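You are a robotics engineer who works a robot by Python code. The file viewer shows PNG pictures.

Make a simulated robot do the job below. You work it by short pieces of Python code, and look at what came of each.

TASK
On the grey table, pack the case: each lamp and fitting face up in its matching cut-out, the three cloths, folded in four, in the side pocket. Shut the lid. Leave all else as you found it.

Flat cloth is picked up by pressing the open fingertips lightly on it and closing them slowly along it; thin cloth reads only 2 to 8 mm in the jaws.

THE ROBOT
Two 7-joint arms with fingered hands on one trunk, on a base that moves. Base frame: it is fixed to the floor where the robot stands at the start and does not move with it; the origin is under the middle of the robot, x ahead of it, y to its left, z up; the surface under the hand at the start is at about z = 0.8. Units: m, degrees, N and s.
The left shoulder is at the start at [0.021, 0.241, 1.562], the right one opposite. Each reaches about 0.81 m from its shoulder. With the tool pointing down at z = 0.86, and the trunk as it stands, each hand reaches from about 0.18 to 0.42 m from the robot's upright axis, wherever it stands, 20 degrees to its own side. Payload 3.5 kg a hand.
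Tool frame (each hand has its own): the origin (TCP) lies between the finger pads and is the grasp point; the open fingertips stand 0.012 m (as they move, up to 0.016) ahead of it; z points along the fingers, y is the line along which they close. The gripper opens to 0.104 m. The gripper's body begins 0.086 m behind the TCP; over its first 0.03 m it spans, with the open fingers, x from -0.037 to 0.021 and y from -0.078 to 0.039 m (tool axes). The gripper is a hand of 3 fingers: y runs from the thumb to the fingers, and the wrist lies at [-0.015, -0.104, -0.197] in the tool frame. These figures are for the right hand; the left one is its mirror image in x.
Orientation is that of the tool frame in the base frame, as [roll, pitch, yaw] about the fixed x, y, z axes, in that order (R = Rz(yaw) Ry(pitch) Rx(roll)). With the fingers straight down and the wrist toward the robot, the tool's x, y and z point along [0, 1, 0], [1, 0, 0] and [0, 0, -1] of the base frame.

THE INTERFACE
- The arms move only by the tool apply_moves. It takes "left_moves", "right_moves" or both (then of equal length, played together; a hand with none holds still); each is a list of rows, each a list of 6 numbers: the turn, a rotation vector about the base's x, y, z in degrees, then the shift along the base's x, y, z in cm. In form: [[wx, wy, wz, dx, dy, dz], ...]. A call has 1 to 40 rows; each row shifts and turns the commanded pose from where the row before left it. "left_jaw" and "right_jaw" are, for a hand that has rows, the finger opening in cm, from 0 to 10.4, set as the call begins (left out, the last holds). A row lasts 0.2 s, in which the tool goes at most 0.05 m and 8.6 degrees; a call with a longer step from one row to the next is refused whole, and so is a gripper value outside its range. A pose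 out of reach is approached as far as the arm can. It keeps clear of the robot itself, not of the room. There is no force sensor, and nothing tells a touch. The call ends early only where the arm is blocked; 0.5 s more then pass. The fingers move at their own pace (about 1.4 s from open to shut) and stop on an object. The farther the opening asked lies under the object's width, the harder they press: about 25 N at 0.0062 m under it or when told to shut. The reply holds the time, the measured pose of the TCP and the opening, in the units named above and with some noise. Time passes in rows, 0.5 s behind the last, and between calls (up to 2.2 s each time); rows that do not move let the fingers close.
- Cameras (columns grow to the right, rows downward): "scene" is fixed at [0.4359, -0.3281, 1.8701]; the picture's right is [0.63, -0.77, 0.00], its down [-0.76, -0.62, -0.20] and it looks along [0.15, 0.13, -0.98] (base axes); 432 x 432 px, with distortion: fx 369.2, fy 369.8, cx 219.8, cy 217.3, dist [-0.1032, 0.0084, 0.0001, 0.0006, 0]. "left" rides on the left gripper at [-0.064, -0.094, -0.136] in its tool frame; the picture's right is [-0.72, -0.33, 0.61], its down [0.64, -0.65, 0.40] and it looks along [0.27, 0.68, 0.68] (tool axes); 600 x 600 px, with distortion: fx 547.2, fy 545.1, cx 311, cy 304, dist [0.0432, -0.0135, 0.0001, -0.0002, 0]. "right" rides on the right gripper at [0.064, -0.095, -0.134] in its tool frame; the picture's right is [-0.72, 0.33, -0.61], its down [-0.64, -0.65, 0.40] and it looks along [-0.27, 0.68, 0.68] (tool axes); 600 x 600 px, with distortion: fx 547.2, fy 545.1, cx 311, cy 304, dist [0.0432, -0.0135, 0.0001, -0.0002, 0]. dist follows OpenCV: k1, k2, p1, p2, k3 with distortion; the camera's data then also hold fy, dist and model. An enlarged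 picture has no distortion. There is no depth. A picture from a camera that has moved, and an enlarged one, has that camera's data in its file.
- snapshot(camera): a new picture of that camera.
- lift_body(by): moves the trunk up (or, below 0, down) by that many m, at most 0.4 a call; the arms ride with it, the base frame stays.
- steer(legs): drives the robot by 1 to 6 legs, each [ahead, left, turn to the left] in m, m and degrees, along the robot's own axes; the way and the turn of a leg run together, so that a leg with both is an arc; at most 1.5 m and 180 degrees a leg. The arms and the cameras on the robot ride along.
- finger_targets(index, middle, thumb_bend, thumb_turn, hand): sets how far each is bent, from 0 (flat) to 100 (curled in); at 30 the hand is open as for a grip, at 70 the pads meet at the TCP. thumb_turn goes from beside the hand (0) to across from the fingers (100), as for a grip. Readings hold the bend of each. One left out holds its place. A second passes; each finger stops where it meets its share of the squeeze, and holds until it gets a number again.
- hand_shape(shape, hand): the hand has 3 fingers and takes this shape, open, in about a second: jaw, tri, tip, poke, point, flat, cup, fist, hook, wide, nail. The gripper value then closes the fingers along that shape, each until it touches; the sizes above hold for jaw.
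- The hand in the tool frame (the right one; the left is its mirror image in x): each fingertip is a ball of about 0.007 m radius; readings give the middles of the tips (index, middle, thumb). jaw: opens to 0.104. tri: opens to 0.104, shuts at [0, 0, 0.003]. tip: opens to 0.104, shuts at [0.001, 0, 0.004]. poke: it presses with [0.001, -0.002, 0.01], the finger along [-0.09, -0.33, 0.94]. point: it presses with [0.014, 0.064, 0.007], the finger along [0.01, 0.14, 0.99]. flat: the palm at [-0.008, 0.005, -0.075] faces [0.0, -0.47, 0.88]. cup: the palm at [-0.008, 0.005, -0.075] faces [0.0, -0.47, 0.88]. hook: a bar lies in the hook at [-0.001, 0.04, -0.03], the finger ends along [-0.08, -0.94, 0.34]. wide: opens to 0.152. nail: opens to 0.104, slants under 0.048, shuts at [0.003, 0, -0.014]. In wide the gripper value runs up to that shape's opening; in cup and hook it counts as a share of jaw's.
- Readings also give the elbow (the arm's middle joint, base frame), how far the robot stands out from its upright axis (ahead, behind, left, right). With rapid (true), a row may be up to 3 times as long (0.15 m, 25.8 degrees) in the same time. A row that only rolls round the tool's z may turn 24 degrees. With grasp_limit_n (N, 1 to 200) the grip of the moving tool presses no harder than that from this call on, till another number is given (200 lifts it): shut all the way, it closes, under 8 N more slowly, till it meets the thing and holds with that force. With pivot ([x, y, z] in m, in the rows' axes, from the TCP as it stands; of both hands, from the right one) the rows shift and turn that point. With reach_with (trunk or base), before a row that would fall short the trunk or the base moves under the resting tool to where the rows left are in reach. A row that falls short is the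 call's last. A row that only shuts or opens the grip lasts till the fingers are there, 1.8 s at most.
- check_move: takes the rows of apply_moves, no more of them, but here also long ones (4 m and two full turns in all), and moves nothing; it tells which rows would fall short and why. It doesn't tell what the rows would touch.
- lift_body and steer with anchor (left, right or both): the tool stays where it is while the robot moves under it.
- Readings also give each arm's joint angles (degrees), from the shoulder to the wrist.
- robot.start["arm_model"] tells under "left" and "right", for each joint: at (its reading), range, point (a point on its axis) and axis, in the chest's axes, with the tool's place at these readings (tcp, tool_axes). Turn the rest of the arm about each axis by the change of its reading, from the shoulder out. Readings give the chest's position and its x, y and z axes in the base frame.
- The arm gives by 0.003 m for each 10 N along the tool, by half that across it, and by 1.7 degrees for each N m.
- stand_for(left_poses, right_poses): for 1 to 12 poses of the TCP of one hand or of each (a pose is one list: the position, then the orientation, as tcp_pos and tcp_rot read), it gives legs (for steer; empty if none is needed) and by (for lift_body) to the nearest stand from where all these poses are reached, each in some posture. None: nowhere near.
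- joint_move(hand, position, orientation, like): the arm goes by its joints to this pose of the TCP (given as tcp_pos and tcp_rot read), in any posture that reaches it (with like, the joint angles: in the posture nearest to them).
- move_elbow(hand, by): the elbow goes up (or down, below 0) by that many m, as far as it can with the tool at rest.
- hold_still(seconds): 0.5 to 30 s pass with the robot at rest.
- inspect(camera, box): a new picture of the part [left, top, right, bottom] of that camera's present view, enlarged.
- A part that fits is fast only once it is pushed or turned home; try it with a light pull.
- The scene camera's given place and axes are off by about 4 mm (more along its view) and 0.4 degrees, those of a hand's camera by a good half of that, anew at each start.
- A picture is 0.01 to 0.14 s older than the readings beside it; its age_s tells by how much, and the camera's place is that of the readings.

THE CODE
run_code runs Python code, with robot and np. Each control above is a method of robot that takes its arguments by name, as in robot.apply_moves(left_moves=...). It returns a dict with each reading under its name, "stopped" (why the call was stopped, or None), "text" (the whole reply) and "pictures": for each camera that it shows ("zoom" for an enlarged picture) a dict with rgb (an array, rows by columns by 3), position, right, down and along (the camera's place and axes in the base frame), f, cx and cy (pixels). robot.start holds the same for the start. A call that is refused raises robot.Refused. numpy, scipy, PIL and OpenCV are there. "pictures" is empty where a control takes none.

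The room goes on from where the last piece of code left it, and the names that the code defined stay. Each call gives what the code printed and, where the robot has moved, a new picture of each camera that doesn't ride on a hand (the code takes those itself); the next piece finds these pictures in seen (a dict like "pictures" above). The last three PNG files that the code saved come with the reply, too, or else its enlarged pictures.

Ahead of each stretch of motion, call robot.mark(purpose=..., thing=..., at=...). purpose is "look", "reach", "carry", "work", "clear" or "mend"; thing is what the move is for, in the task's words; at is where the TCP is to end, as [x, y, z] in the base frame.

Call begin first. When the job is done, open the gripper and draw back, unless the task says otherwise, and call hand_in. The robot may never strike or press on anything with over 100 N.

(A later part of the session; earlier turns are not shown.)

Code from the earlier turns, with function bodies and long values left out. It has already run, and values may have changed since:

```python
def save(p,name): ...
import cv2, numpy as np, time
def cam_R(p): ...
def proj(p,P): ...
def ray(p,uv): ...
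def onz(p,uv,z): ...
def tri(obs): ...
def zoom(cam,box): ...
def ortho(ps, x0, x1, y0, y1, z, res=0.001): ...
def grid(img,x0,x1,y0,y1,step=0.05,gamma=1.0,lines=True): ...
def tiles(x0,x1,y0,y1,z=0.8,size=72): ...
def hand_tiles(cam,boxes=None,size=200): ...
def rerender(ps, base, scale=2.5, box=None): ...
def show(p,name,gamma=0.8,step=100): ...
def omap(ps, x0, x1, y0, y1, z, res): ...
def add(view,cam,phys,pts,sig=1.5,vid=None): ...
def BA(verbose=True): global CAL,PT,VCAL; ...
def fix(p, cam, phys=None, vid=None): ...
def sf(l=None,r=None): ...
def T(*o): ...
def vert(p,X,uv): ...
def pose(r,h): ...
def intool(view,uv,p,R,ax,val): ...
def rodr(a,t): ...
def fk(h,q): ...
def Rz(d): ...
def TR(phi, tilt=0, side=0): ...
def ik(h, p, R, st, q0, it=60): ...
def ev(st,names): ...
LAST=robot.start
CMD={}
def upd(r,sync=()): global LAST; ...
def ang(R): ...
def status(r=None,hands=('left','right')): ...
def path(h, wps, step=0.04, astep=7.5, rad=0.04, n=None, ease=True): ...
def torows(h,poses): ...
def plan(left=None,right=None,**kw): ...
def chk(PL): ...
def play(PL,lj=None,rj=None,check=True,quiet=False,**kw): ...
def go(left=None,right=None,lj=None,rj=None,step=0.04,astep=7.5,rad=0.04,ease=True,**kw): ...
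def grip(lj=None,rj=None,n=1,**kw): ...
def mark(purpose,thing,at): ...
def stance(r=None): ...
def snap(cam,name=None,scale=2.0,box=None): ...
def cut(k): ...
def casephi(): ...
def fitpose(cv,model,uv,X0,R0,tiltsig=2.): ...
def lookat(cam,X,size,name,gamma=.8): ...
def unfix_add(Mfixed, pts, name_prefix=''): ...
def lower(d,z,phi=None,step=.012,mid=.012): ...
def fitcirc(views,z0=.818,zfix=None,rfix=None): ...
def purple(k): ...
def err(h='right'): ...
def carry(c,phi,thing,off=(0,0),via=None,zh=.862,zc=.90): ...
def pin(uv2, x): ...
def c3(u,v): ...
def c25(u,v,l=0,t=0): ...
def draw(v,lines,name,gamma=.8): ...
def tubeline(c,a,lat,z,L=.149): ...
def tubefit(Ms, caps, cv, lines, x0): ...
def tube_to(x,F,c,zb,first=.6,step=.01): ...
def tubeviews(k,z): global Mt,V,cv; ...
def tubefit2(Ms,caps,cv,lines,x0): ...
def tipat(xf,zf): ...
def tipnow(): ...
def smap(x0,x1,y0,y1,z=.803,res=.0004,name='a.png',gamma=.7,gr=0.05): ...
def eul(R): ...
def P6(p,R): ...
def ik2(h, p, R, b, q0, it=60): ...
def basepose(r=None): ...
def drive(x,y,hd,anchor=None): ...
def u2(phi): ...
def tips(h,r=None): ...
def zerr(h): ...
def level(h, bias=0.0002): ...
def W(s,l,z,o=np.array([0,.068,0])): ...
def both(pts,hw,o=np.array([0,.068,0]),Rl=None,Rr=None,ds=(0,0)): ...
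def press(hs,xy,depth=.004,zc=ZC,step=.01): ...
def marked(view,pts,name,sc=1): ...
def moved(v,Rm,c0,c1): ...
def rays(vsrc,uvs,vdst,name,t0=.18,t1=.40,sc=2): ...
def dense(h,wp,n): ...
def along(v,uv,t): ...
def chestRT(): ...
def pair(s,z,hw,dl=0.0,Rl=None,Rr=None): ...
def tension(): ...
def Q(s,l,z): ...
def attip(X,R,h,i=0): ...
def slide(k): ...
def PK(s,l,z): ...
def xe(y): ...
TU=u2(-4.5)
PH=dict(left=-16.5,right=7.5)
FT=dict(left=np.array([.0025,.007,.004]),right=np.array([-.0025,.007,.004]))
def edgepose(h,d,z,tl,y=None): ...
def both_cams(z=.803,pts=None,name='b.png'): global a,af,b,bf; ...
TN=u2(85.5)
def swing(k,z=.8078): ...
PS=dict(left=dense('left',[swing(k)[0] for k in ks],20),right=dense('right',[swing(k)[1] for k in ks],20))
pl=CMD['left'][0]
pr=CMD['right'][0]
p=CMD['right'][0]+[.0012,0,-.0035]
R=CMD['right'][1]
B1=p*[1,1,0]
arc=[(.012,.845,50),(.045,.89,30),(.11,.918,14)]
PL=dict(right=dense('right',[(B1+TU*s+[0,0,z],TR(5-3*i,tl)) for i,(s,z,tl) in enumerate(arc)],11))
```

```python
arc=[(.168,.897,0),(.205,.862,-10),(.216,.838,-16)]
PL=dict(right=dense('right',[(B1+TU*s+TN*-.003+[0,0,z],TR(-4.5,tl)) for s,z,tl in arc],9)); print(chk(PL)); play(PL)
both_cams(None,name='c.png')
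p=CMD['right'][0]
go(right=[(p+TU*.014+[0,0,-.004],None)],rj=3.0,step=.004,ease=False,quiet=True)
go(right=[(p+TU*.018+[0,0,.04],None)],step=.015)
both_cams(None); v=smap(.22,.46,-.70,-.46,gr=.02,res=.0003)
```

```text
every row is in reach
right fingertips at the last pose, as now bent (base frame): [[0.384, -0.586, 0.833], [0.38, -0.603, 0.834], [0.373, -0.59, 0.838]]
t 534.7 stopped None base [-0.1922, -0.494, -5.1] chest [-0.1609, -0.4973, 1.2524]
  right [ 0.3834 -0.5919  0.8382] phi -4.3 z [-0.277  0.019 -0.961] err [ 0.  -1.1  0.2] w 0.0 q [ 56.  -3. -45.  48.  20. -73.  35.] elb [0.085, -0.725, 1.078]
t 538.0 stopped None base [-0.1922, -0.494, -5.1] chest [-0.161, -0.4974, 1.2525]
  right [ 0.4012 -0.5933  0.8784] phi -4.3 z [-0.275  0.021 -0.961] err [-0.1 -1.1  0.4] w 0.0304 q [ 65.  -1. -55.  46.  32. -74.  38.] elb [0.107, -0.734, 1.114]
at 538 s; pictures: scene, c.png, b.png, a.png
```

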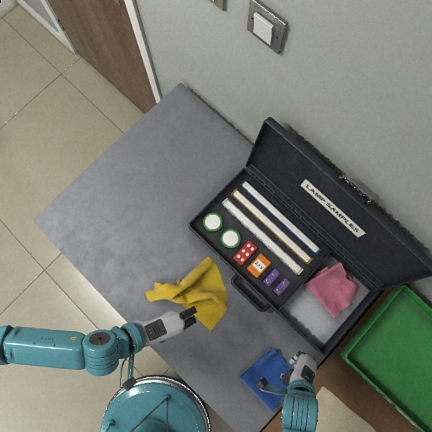

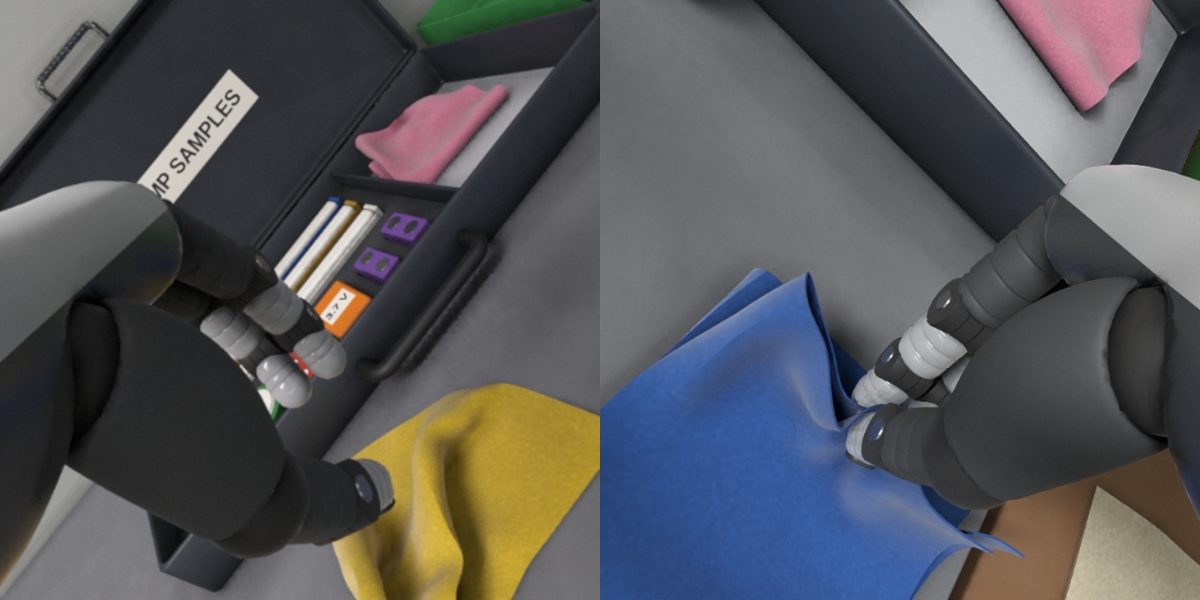

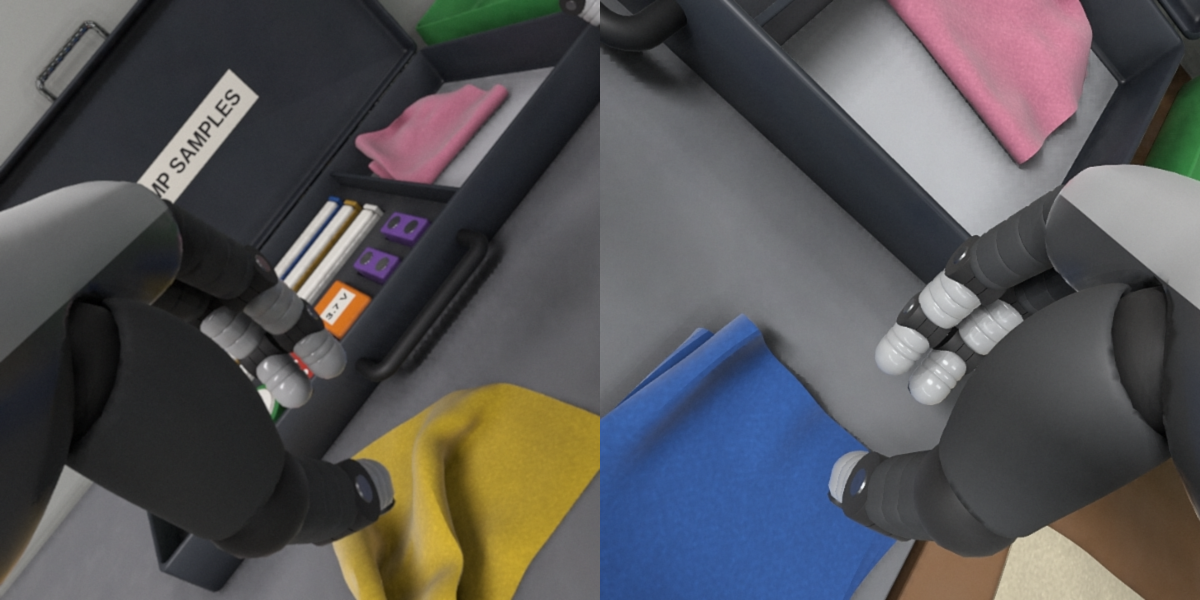

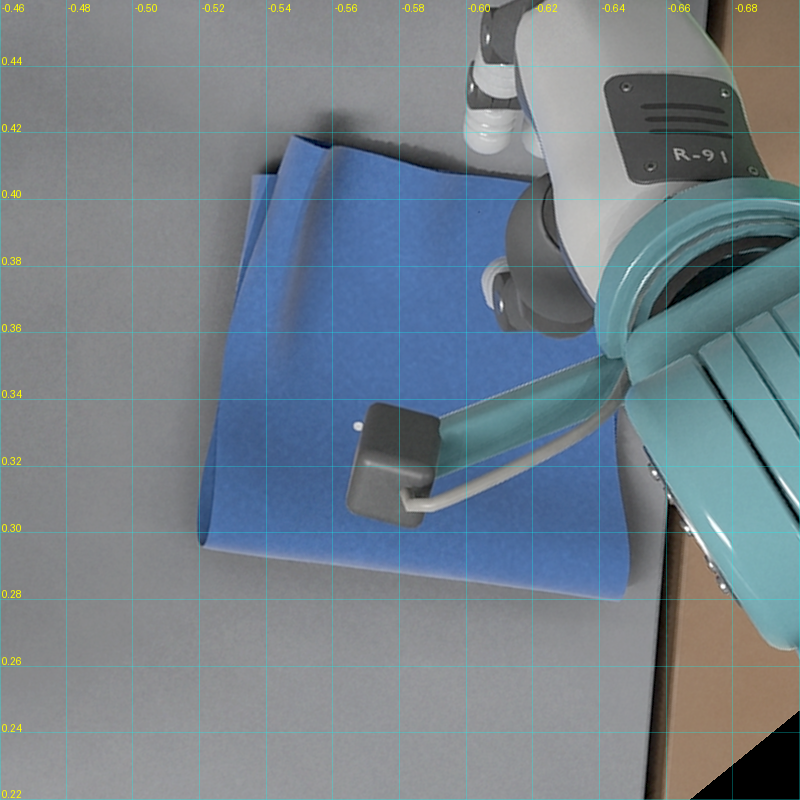

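```python
Rr=TR(0,12); A_=np.array([.323,-.5885,.809]); B_=np.array([.189,-.576,.809])
mark('carry','blue cloth',attip(B_,Rr,'right',2))
PL=plan(right=[(attip(A_+[0.004,0,.045],Rr,'right',2),Rr),(attip(A_,Rr,'right',2),None)],step=.02,astep=6,rad=.015); print(chk(PL)); play(PL); print(tips('right'))
go(right=[(attip(B_,Rr,'right',2),None)],step=.014)
both_cams(None); v=smap(.12,.36,-.68,-.46,gr=.02,res=.0003)
```

```text
every row is in reach
right fingertips at the last pose, as now bent (base frame): [[0.367, -0.583, 0.817], [0.367, -0.6, 0.817], [0.323, -0.589, 0.809]]
t 540.2 stopped None base [-0.1922, -0.494, -5.1] chest [-0.1614, -0.4974, 1.2532]
  right [ 0.3454 -0.5886  0.8179] phi -0.1 z [ 0.204  0.001 -0.979] err [ 0.  -0.3  1.1] w 0.0307 q [ 42.  16. -65.  84.  -3. -61.  64.] elb [0.018, -0.811, 1.02]
[[ 0.3676 -0.5828  0.8178]
 [ 0.3691 -0.5994  0.8188]
 [ 0.323  -0.5887  0.8102]]
t 542.9 stopped None base [-0.1922, -0.494, -5.1] chest [-0.1614, -0.4974, 1.2534]
  right [ 0.2112 -0.5767  0.8184] phi -0.2 z [ 0.205  0.001 -0.979] err [-0.2 -0.9  1.6] w 0.0294 q [ 28.  23. -71. 110. -16. -77.  71.] elb [-0.052, -0.844, 0.99]
at 543 s; pictures: scene, b.png, a.png
```

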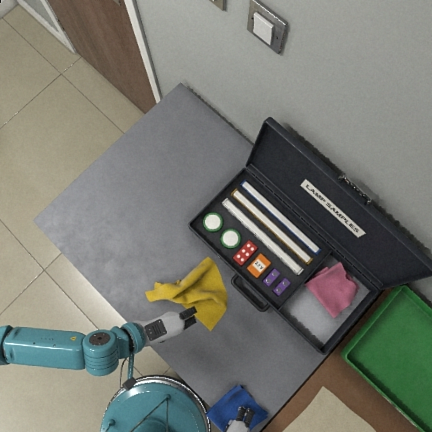

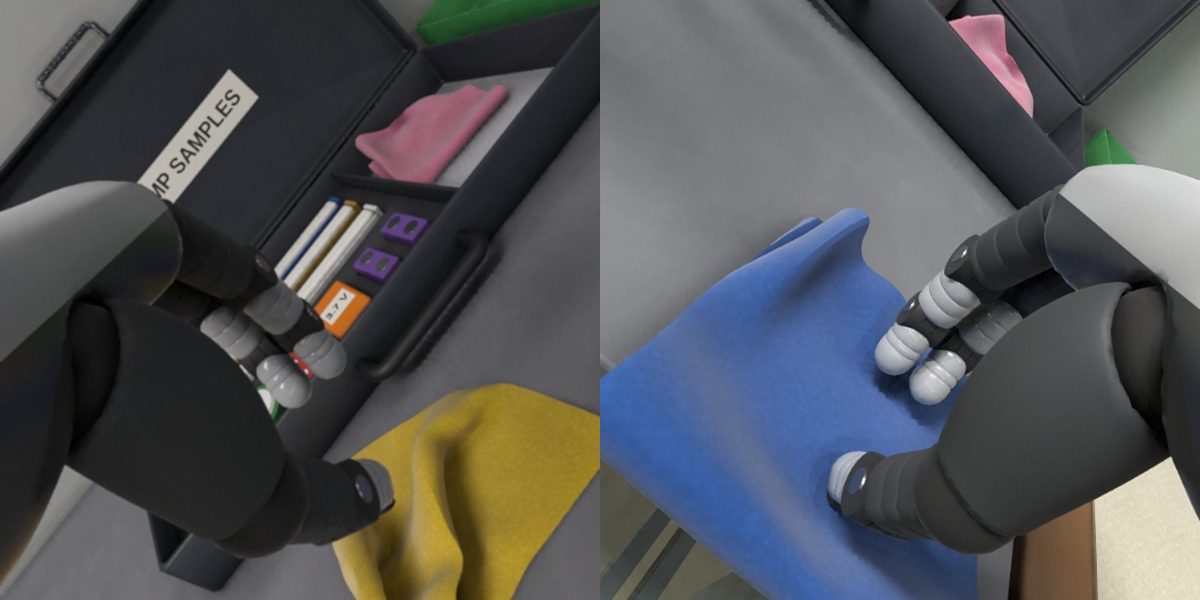

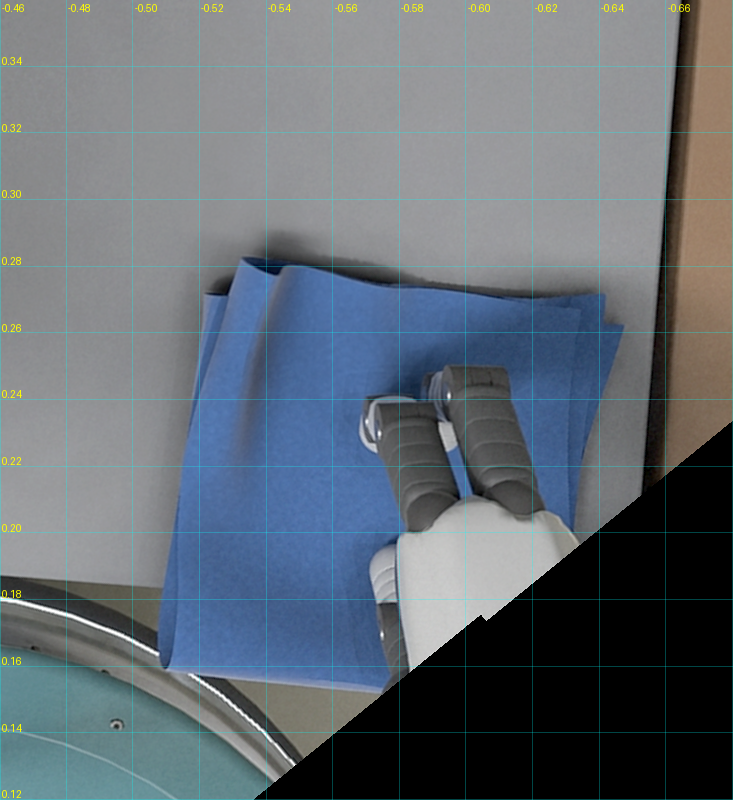

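```python
pr=CMD['right'][0]; PH['right']=0.
mark('reach','blue cloth',edgepose('right',-.004,.815,62,-.571)[0])
go(right=[(pr+[0,0,.035],None),(np.array([.165,-.572,.865]),TR(0,38))],step=.03,rad=.02,quiet=True)
upd(robot.finger_targets(index=69,middle=69,thumb_bend=35,hand='right')); FT['right']=np.array(LAST['right_fingertips'])[:2].mean(0)
PL=plan(right=[edgepose('right',-.012,.838,56,-.571),edgepose('right',-.004,.816,63,-.571)],step=.02,rad=.01); print(chk(PL)); play(PL)
both_cams(None,name='c.png')
p=CMD['right'][0]+[0,0,-.002]; R=CMD['right'][1]
play(dict(right=[(p,R)]*6),rj=0,grasp_limit_n=15,check=False)
mark('carry','blue cloth',PK(.04,0,.86))
go(right=[(p+[.005,0,.05],TR(-2,58))],step=.015)
both_cams(None); v=smap(.12,.36,-.68,-.46,gr=.02,res=.0003)
```

```text
every row is in reach
right fingertips at the last pose, as now bent (base frame): [[0.175, -0.563, 0.815], [0.174, -0.58, 0.815], [0.145, -0.574, 0.761]]
t 547.1 stopped None base [-0.1922, -0.494, -5.1] chest [-0.1612, -0.4974, 1.253]
  right [ 0.1669 -0.5691  0.8096] phi 0.1 z [ 0.891  0.002 -0.454] err [ 0.1 -1.   0.1] w 0.048 q [ 16.  18. -89.  79. -92. -84. 120.] elb [-0.113, -0.81, 0.961]
t 548.9 stopped None base [-0.1922, -0.494, -5.1] chest [-0.1613, -0.4973, 1.253]
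  right [ 0.1665 -0.5687  0.8082] phi 0.3 z [ 0.892  0.001 -0.452] err [-0.3 -0.6  0.7] w 0.0022 q [ 16.  18. -89.  79. -92. -84. 120.] elb [-0.113, -0.809, 0.961]
t 550.5 stopped None base [-0.1922, -0.494, -5.1] chest [-0.1611, -0.4974, 1.2529]
  right [ 0.1717 -0.5695  0.8572] phi -2.0 z [ 0.847 -0.03  -0.531] err [-0.1 -1.4 -0.3] w 0.0 q [ 17.  23. -87.  98. -84. -82. 105.] elb [-0.111, -0.833, 0.968]
at 551 s; pictures: scene, c.png, b.png, a.png
```

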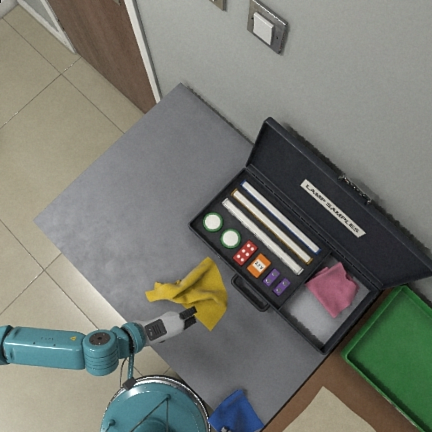

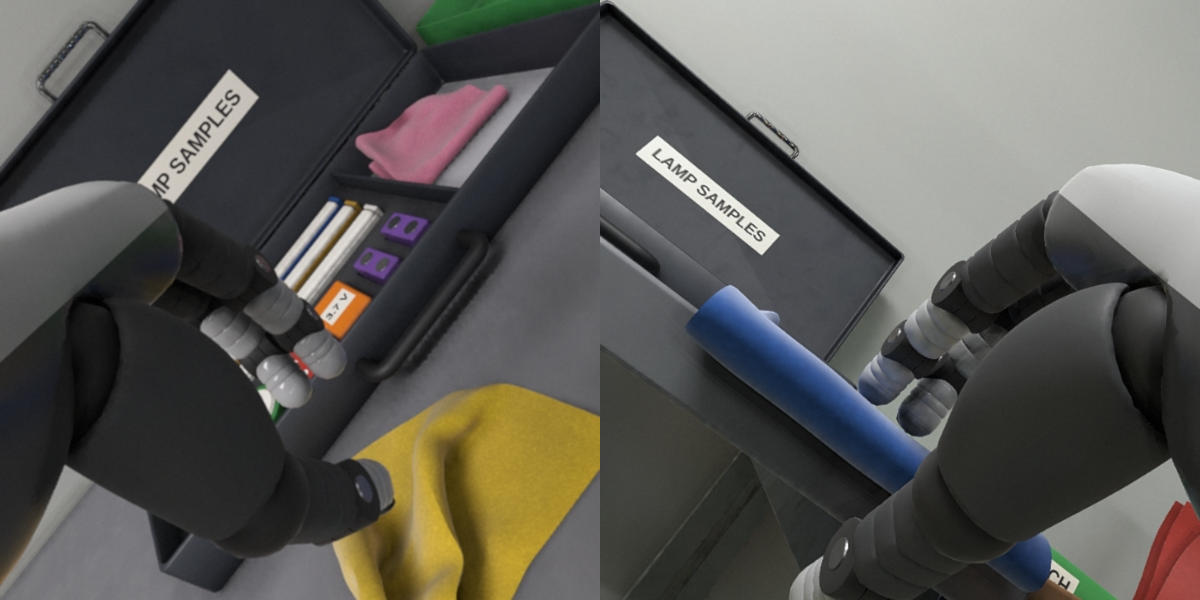

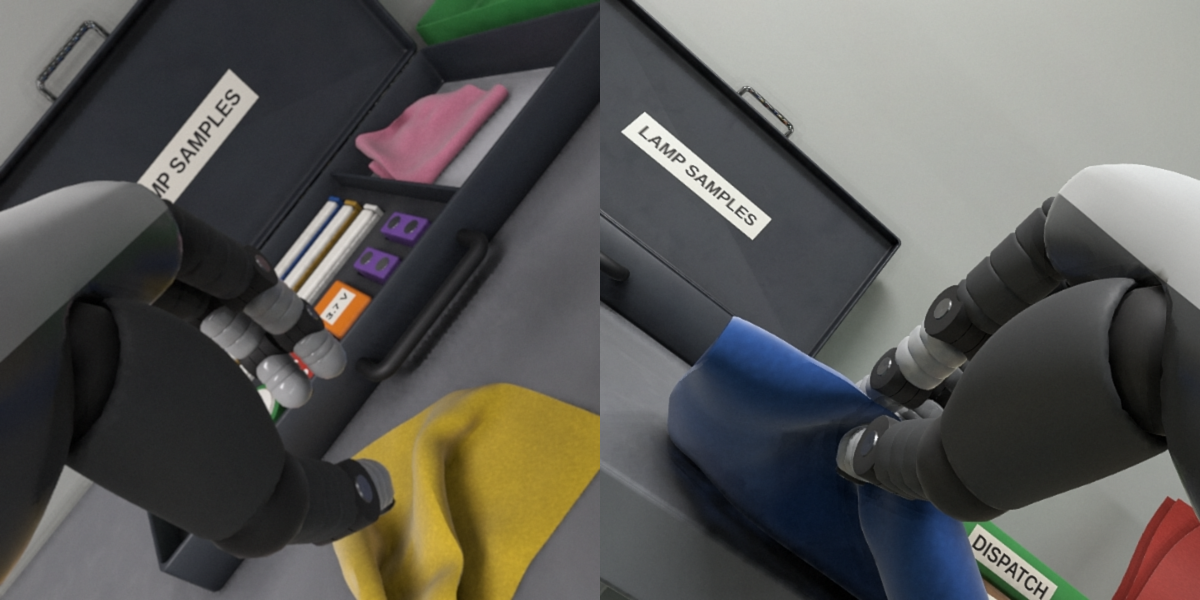

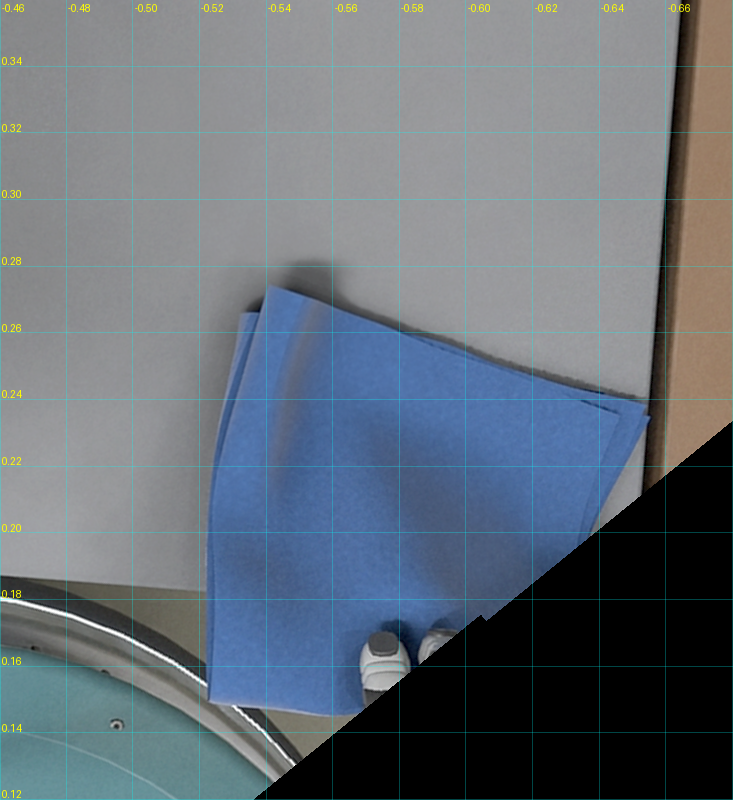

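```python
PL=plan(right=[(np.array([.24,-.60,.95]),TR(-4,40)),(np.array([.40,-.70,1.01]),TR(-4.4,32))],step=.03); print(chk(PL)); play(PL)
drive(-.02,-.35,-5.3)
both_cams(None); zs=lookat('scene',np.array([.60,-.57,.95]),100,'a.png'); zf=fix(zs,'scene')
```

```text
every row is in reach
right fingertips at the last pose, as now bent (base frame): [[0.401, -0.694, 1.007], [0.401, -0.711, 1.006], [0.39, -0.699, 0.999]]
t 553.5 stopped None base [-0.1922, -0.494, -5.1] chest [-0.1611, -0.4974, 1.2529]
  right [ 0.4005 -0.7014  1.0099] phi -4.2 z [ 0.528 -0.045 -0.848] err [ 0.5 -1.4 -0.1] w 0.0 q [ 49.  33. -55. 106.  -4. -65.  62.] elb [0.018, -0.902, 1.071]
t 555.7 stopped None base [-0.0209, -0.3499, -5.6] chest [0.0151, -0.3516, 1.2528]
  left [ 0.5057 -0.1543  0.9593] phi -25.1 z [ 0.231 -0.11  -0.967] err [0. 0. 0.] w 0.0314 q [ 43.  63. -53. 119.  34. -46.  42.] elb [0.189, 0.133, 1.136]
  right [ 0.5763 -0.5552  1.0096] phi -4.2 z [ 0.528 -0.043 -0.848] err [0. 0. 0.] w 0.0 q [ 49.  33. -55. 106.  -4. -65.  62.] elb [0.193, -0.756, 1.071]
base [-0.018 -0.349 -5.296  1.253]
at 557 s; pictures: scene, b.png, a.png
```

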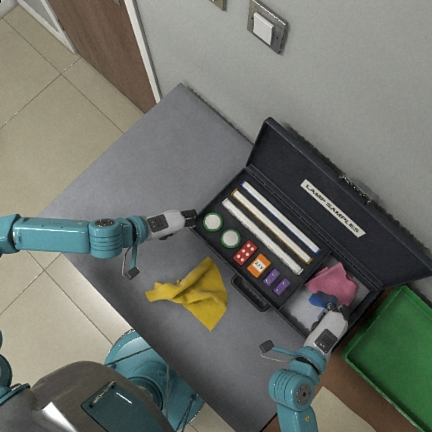

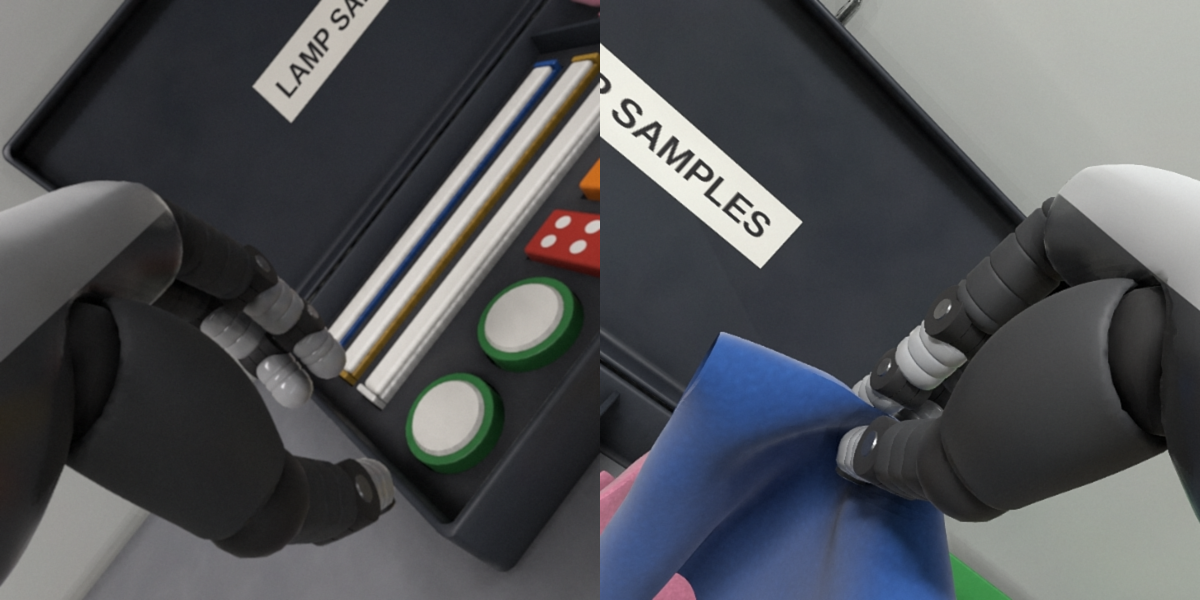

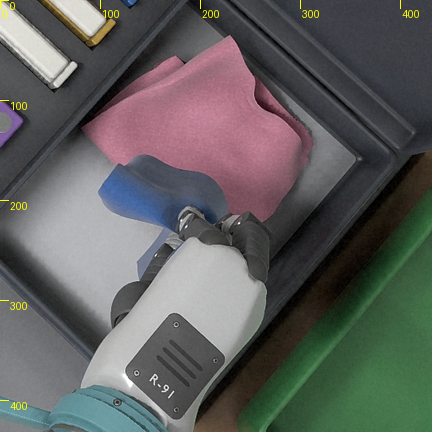

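```python
PL=plan(right=[(PK(.13,-.002,.985),TR(-4.4,45)),(PK(.135,-.002,.945),TR(-4.4,50))],step=.02); print(chk(PL)); play(PL)
both_cams(None); v=smap(.46,.78,-.70,-.46,z=.83,gr=.02,res=.0003)
```

```text
every row is in reach
right fingertips at the last pose, as now bent (base frame): [[0.635, -0.575, 0.942], [0.635, -0.592, 0.942], [0.627, -0.58, 0.932]]
t 559.5 stopped None base [-0.0205, -0.3496, -5.6] chest [0.015, -0.3515, 1.2528]
  right [ 0.6333 -0.5813  0.9457] phi -4.1 z [ 0.764 -0.06  -0.643] err [-1.1 -0.4  0.7] w 0.0 q [ 39.  25. -50.  81. -47. -38.  90.] elb [0.173, -0.716, 1.025]
at 560 s; pictures: scene, b.png, a.png
```

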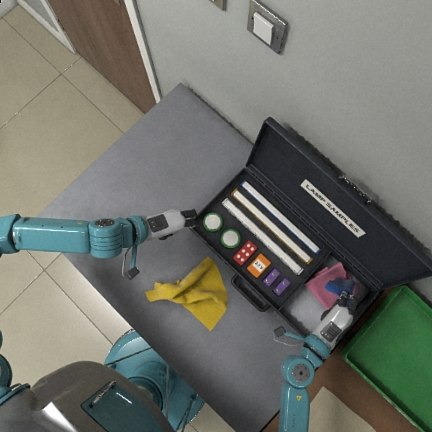

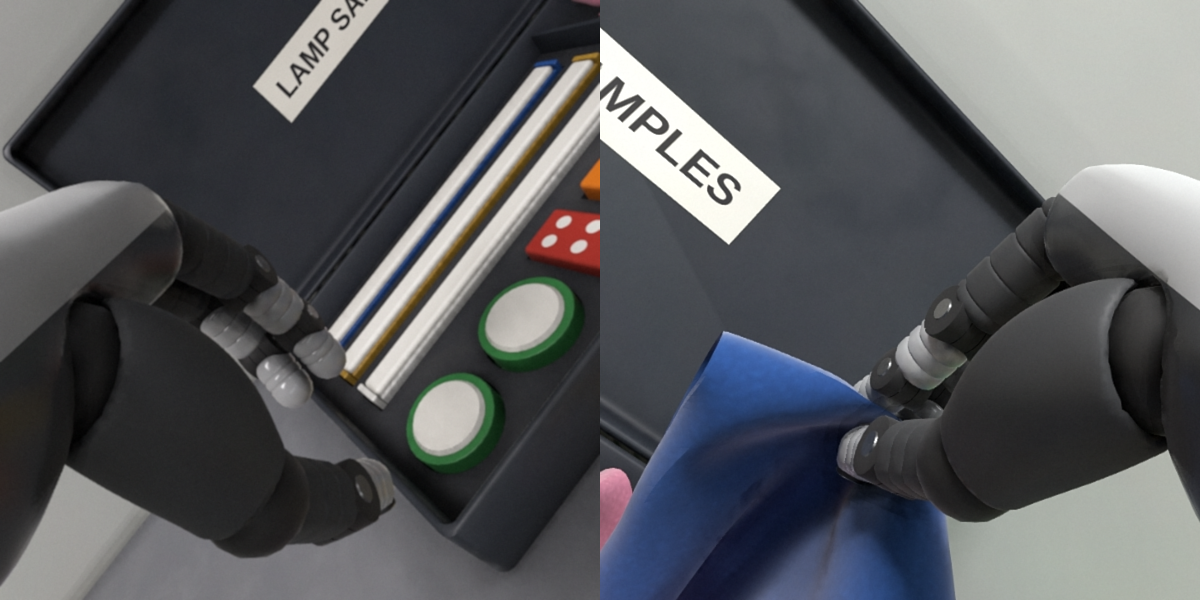

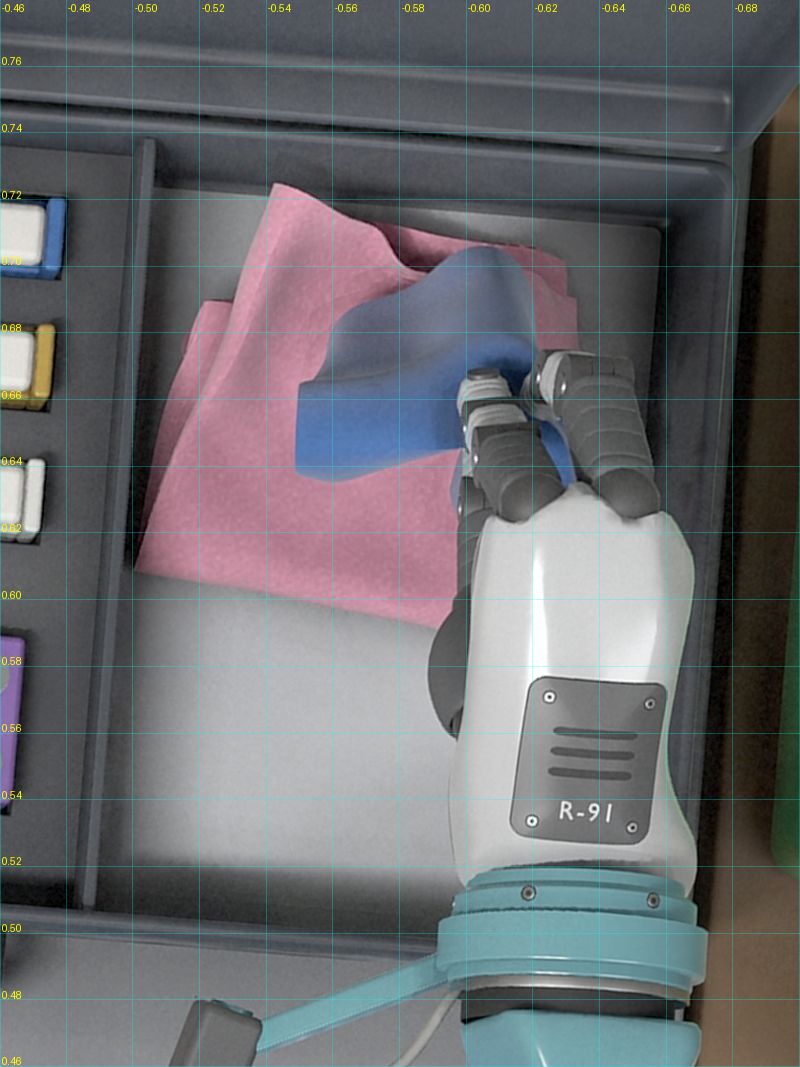

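```python
PL=plan(right=[(PK(.085,0,.955),TR(-4.4,25)),(PK(.05,0,.94),TR(-4.4,8)),(PK(.052,0,.915),TR(-4.4,4)),(PK(.095,0,.89),TR(-4.4,-6)),(PK(.135,0,.86),TR(-4.4,-16))],step=.018,astep=6,rad=.015); print(chk(PL)); play(PL)
both_cams(None); v=smap(.46,.78,-.70,-.46,z=.82,gr=.02,res=.0003)
```

```text
right hand would fall short: row 16 (row 16: the arm is stretched; short by 0.008 m and 2.0 degrees; the last pose is in reach with the trunk moved by -0.15 m; with reach_with the robot looks for a place from which the rows are in reach)
right fingertips at the last pose, as now bent (base frame): [[0.632, -0.572, 0.857], [0.632, -0.589, 0.856], [0.619, -0.577, 0.86]]
Traceback (most recent call last):
  File "code209", line 1, in <module>
    PL=plan(right=[(PK(.085,0,.955),TR(-4.4,25)),(PK(.05,0,.94),TR(-4.4,8)),(PK(.052,0,.915),TR(-4.4,4)),(PK(.095,0,.89),TR(-4.4,-6)),(PK(.135,0,.86),TR(-4.4,-16))],step=.018,astep=6,rad=.015); print(chk(PL)); play(PL)
                                                                                                                                                                                                                  ~~~~^^^^
  File "code11", line 57, in play
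    if 'fall short' in t and 'would fall short' in t: raise RuntimeError(t)
                                                      ^^^^^^^^^^^^^^^^^^^^^
RuntimeError: right hand would fall short: row 16 (row 16: the arm is stretched; short by 0.008 m and 2.0 degrees; the last pose is in reach with the trunk moved by -0.15 m; with reach_with the robot looks for a place from which the rows are in reach)
right fingertips at the last pose, as now bent (base frame): [[0.632, -0.572, 0.857], [0.632, -0.589, 0.856], [0.619, -0.577, 0.86]]
at 560 s; pictures: scene
```

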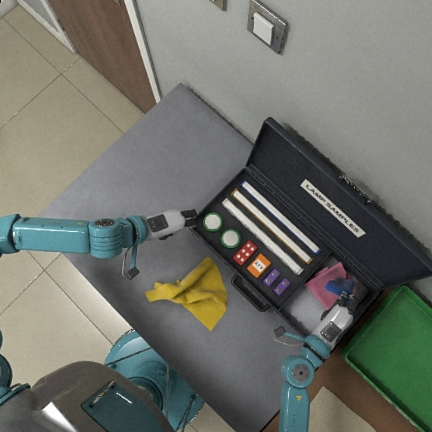

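```python
drive(.04,-.355,-5.3,anchor='right')
PL=plan(right=[(PK(.085,0,.955),TR(-4.4,25)),(PK(.05,0,.94),TR(-4.4,8)),(PK(.052,0,.915),TR(-4.4,4)),(PK(.095,0,.89),TR(-4.4,-6)),(PK(.135,0,.86),TR(-4.4,-14))],step=.018,astep=6,rad=.015); print(chk(PL)); play(PL)
both_cams(None); v=smap(.46,.78,-.70,-.46,z=.82,gr=.02,res=.0003)
```

```text
t 562.1 stopped None base [0.0377, -0.3596, -5.3] chest [0.0726, -0.3581, 1.2531]
  left [ 0.5634 -0.1609  0.9595] phi -25.1 z [ 0.231 -0.11  -0.967] err [0. 0. 0.] w 0.0314 q [ 43.  63. -53. 119.  34. -46.  42.] elb [0.247, 0.126, 1.136]
  right [ 0.6334 -0.5812  0.9451] phi -4.1 z [ 0.764 -0.06  -0.643] err [0. 0. 0.] w 0.0 q [ 31.  31. -51.  96. -47. -45.  87.] elb [0.191, -0.746, 1.015]
base [ 0.04  -0.355 -5.296  1.253]
every row is in reach
right fingertips at the last pose, as now bent (base frame): [[0.634, -0.572, 0.857], [0.633, -0.589, 0.856], [0.62, -0.577, 0.859]]
t 566.3 stopped None base [0.0377, -0.3596, -5.3] chest [0.0726, -0.3583, 1.2534]
  right [ 0.6346 -0.5787  0.8601] phi -4.0 z [-0.243  0.021 -0.97 ] err [-0.   0.2  0.1] w 0.0 q [ 60.  16. -53.  56.  37. -70.  30.] elb [0.317, -0.682, 1.096]
at 566 s; pictures: scene, b.png, a.png
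```

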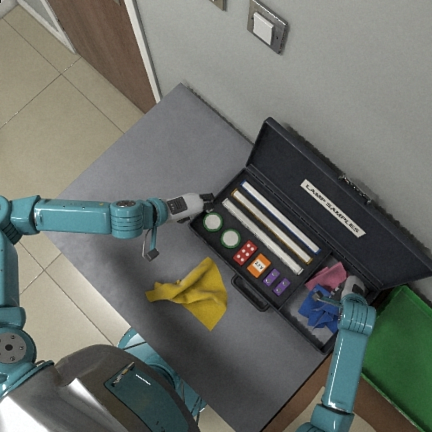

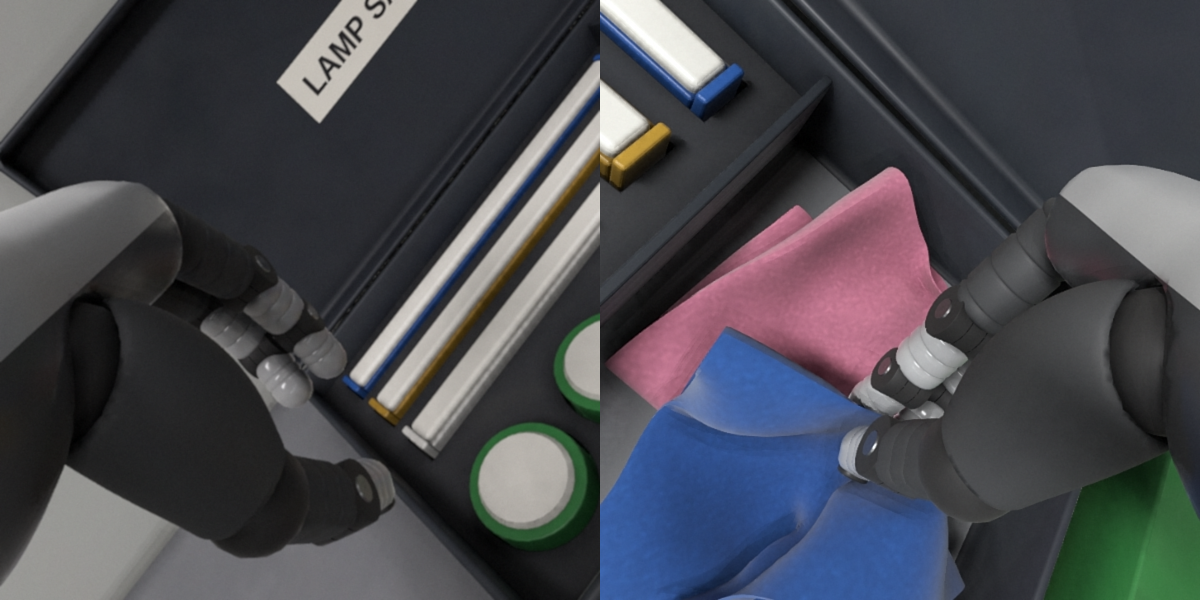

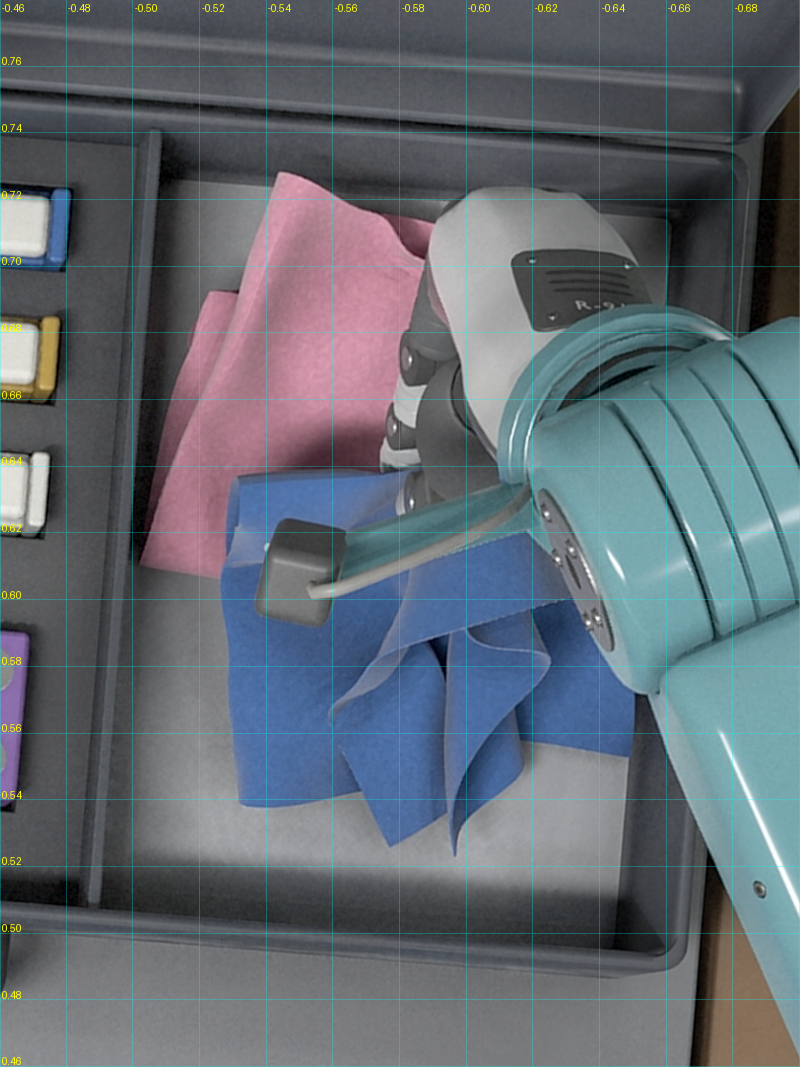

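```python
mark('mend','blue cloth',PK(.07,-.04,.97))
PL=plan(right=[(PK(.10,-.01,.93),TR(-4.4,-14,15)),(PK(.08,-.035,.985),TR(-4.4,-16,42))],step=.025,astep=7); print(chk(PL)); play(PL)
both_cams(None); zs=lookat('scene',np.array([.58,-.60,.92]),80,'a.png')
```

```text
every row is in reach
right fingertips at the last pose, as now bent (base frame): [[0.576, -0.602, 0.987], [0.576, -0.614, 0.975], [0.563, -0.608, 0.985]]
t 569.1 stopped None base [0.0378, -0.3596, -5.3] chest [0.0726, -0.3582, 1.2537]
  right [ 0.577  -0.6092  0.9844] phi 6.3 z [-0.223  0.664 -0.714] err [-0.1  0.3 -0.6] w 0.0 q [ 48.  36. -27.  77.  79. -73.  20.] elb [0.244, -0.781, 1.083]
at 570 s; pictures: scene, b.png, a.png
```

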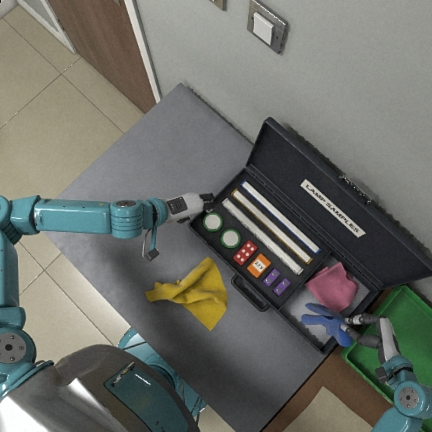

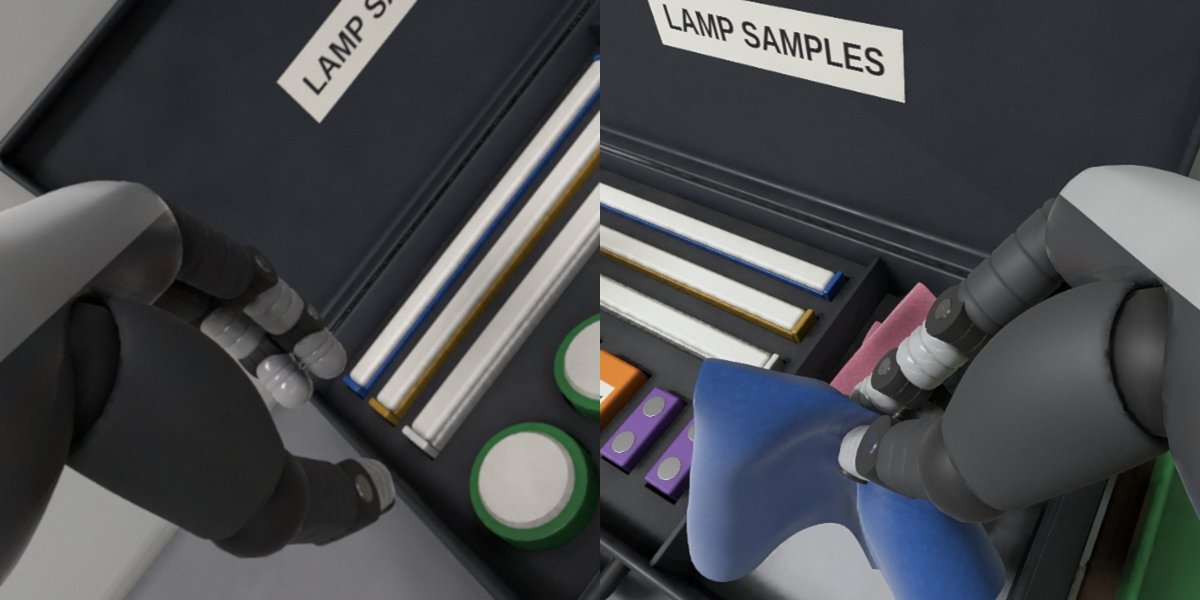

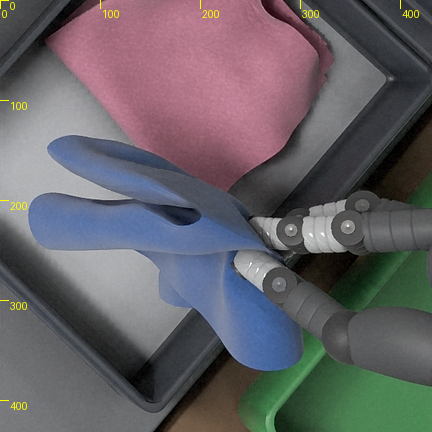

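```python
mark('look','blue cloth',[.47,-.30,.95])
PL=plan(left=[(np.array([.47,-.30,.95]),TR(-50,35))],step=.03); print(chk(PL)); play(PL)
both_cams(None); z=lookat('left',np.array([.57,-.6,.92]),230,'a.png')
```

```text
every row is in reach
left fingertips at the last pose, as now bent (base frame): [[0.478, -0.32, 0.96], [0.491, -0.309, 0.96], [0.458, -0.286, 0.934]]
t 571.7 stopped None base [0.0378, -0.3596, -5.3] chest [0.0726, -0.3582, 1.2537]
  left [ 0.4695 -0.3008  0.9499] phi -49.9 z [ 0.369 -0.438 -0.82 ] err [-0.5 -0.8 -0.1] w 0.0314 q [ 24.  54. -53. 127.   8. -23.  41.] elb [0.215, 0.103, 1.074]
at 572 s; pictures: scene, b.png, a.png
```

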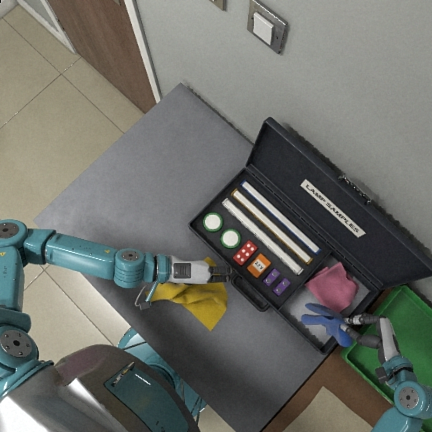

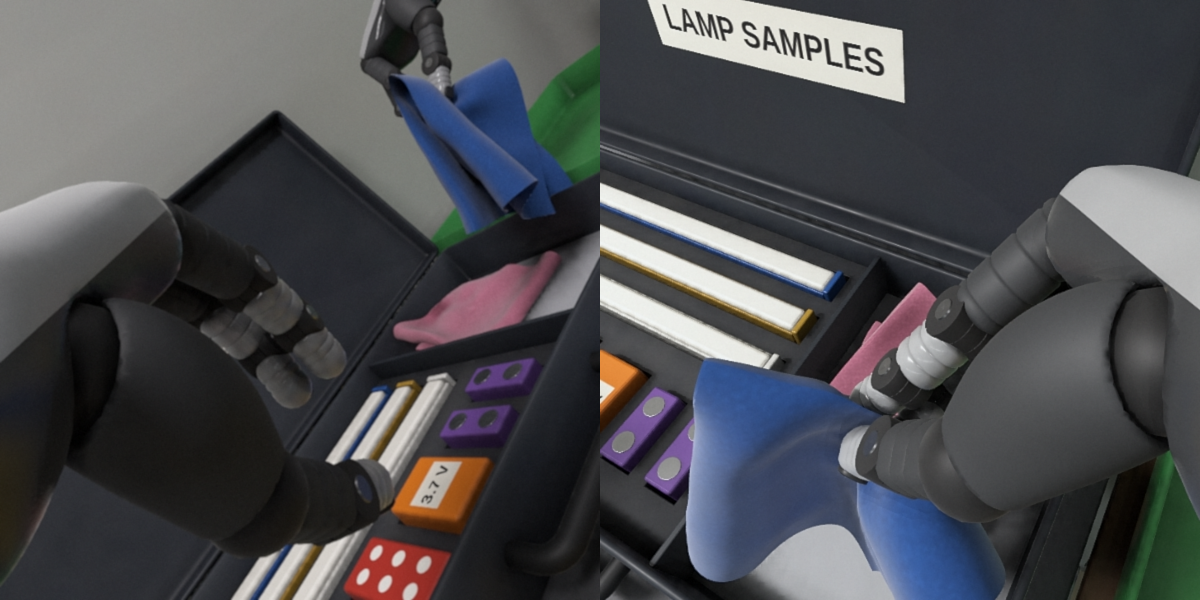

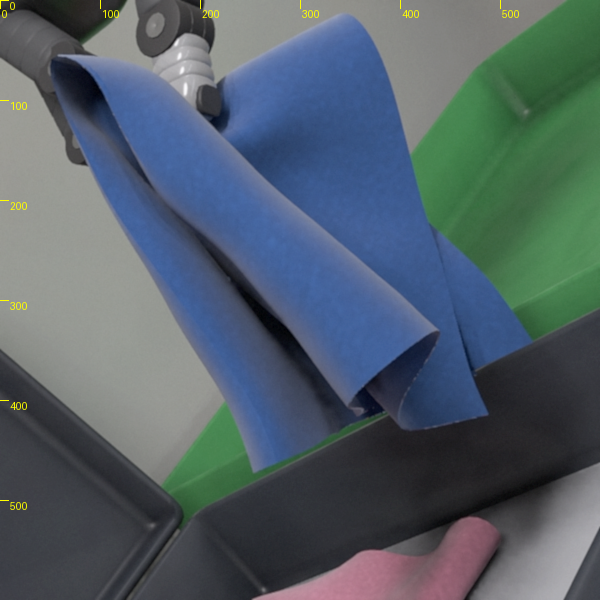

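```python
mark('mend','blue cloth',PK(.13,0,.865))
PL=plan(right=[(PK(-.02,-.025,.985),TR(-4.4,-16,42)),(PK(-.01,-.025,.935),TR(-4.4,-22,42)),(PK(.04,-.02,.905),TR(-4.4,-28,42)),(PK(.08,-.015,.895),TR(-4.4,-28,38))],step=.02,astep=6,rad=.02); print(chk(PL)); play(PL)
both_cams(None); z=lookat('left',np.array([.55,-.58,.87]),230,'c.png'); v=smap(.42,.74,-.70,-.46,z=.85,gr=.02,res=.0003)
```

```text
every row is in reach
right fingertips at the last pose, as now bent (base frame): [[0.577, -0.582, 0.897], [0.576, -0.595, 0.886], [0.565, -0.589, 0.898]]
t 575.4 stopped None base [0.0378, -0.3596, -5.3] chest [0.0725, -0.3583, 1.2537]
  right [ 0.5783 -0.5891  0.8944] phi 13.9 z [-0.426  0.576 -0.698] err [-0.3  0.5 -0.6] w 0.0 q [ 55.  24. -34.  50.  78. -76.   4.] elb [0.289, -0.73, 1.087]
at 576 s; pictures: scene, b.png, c.png, a.png
```

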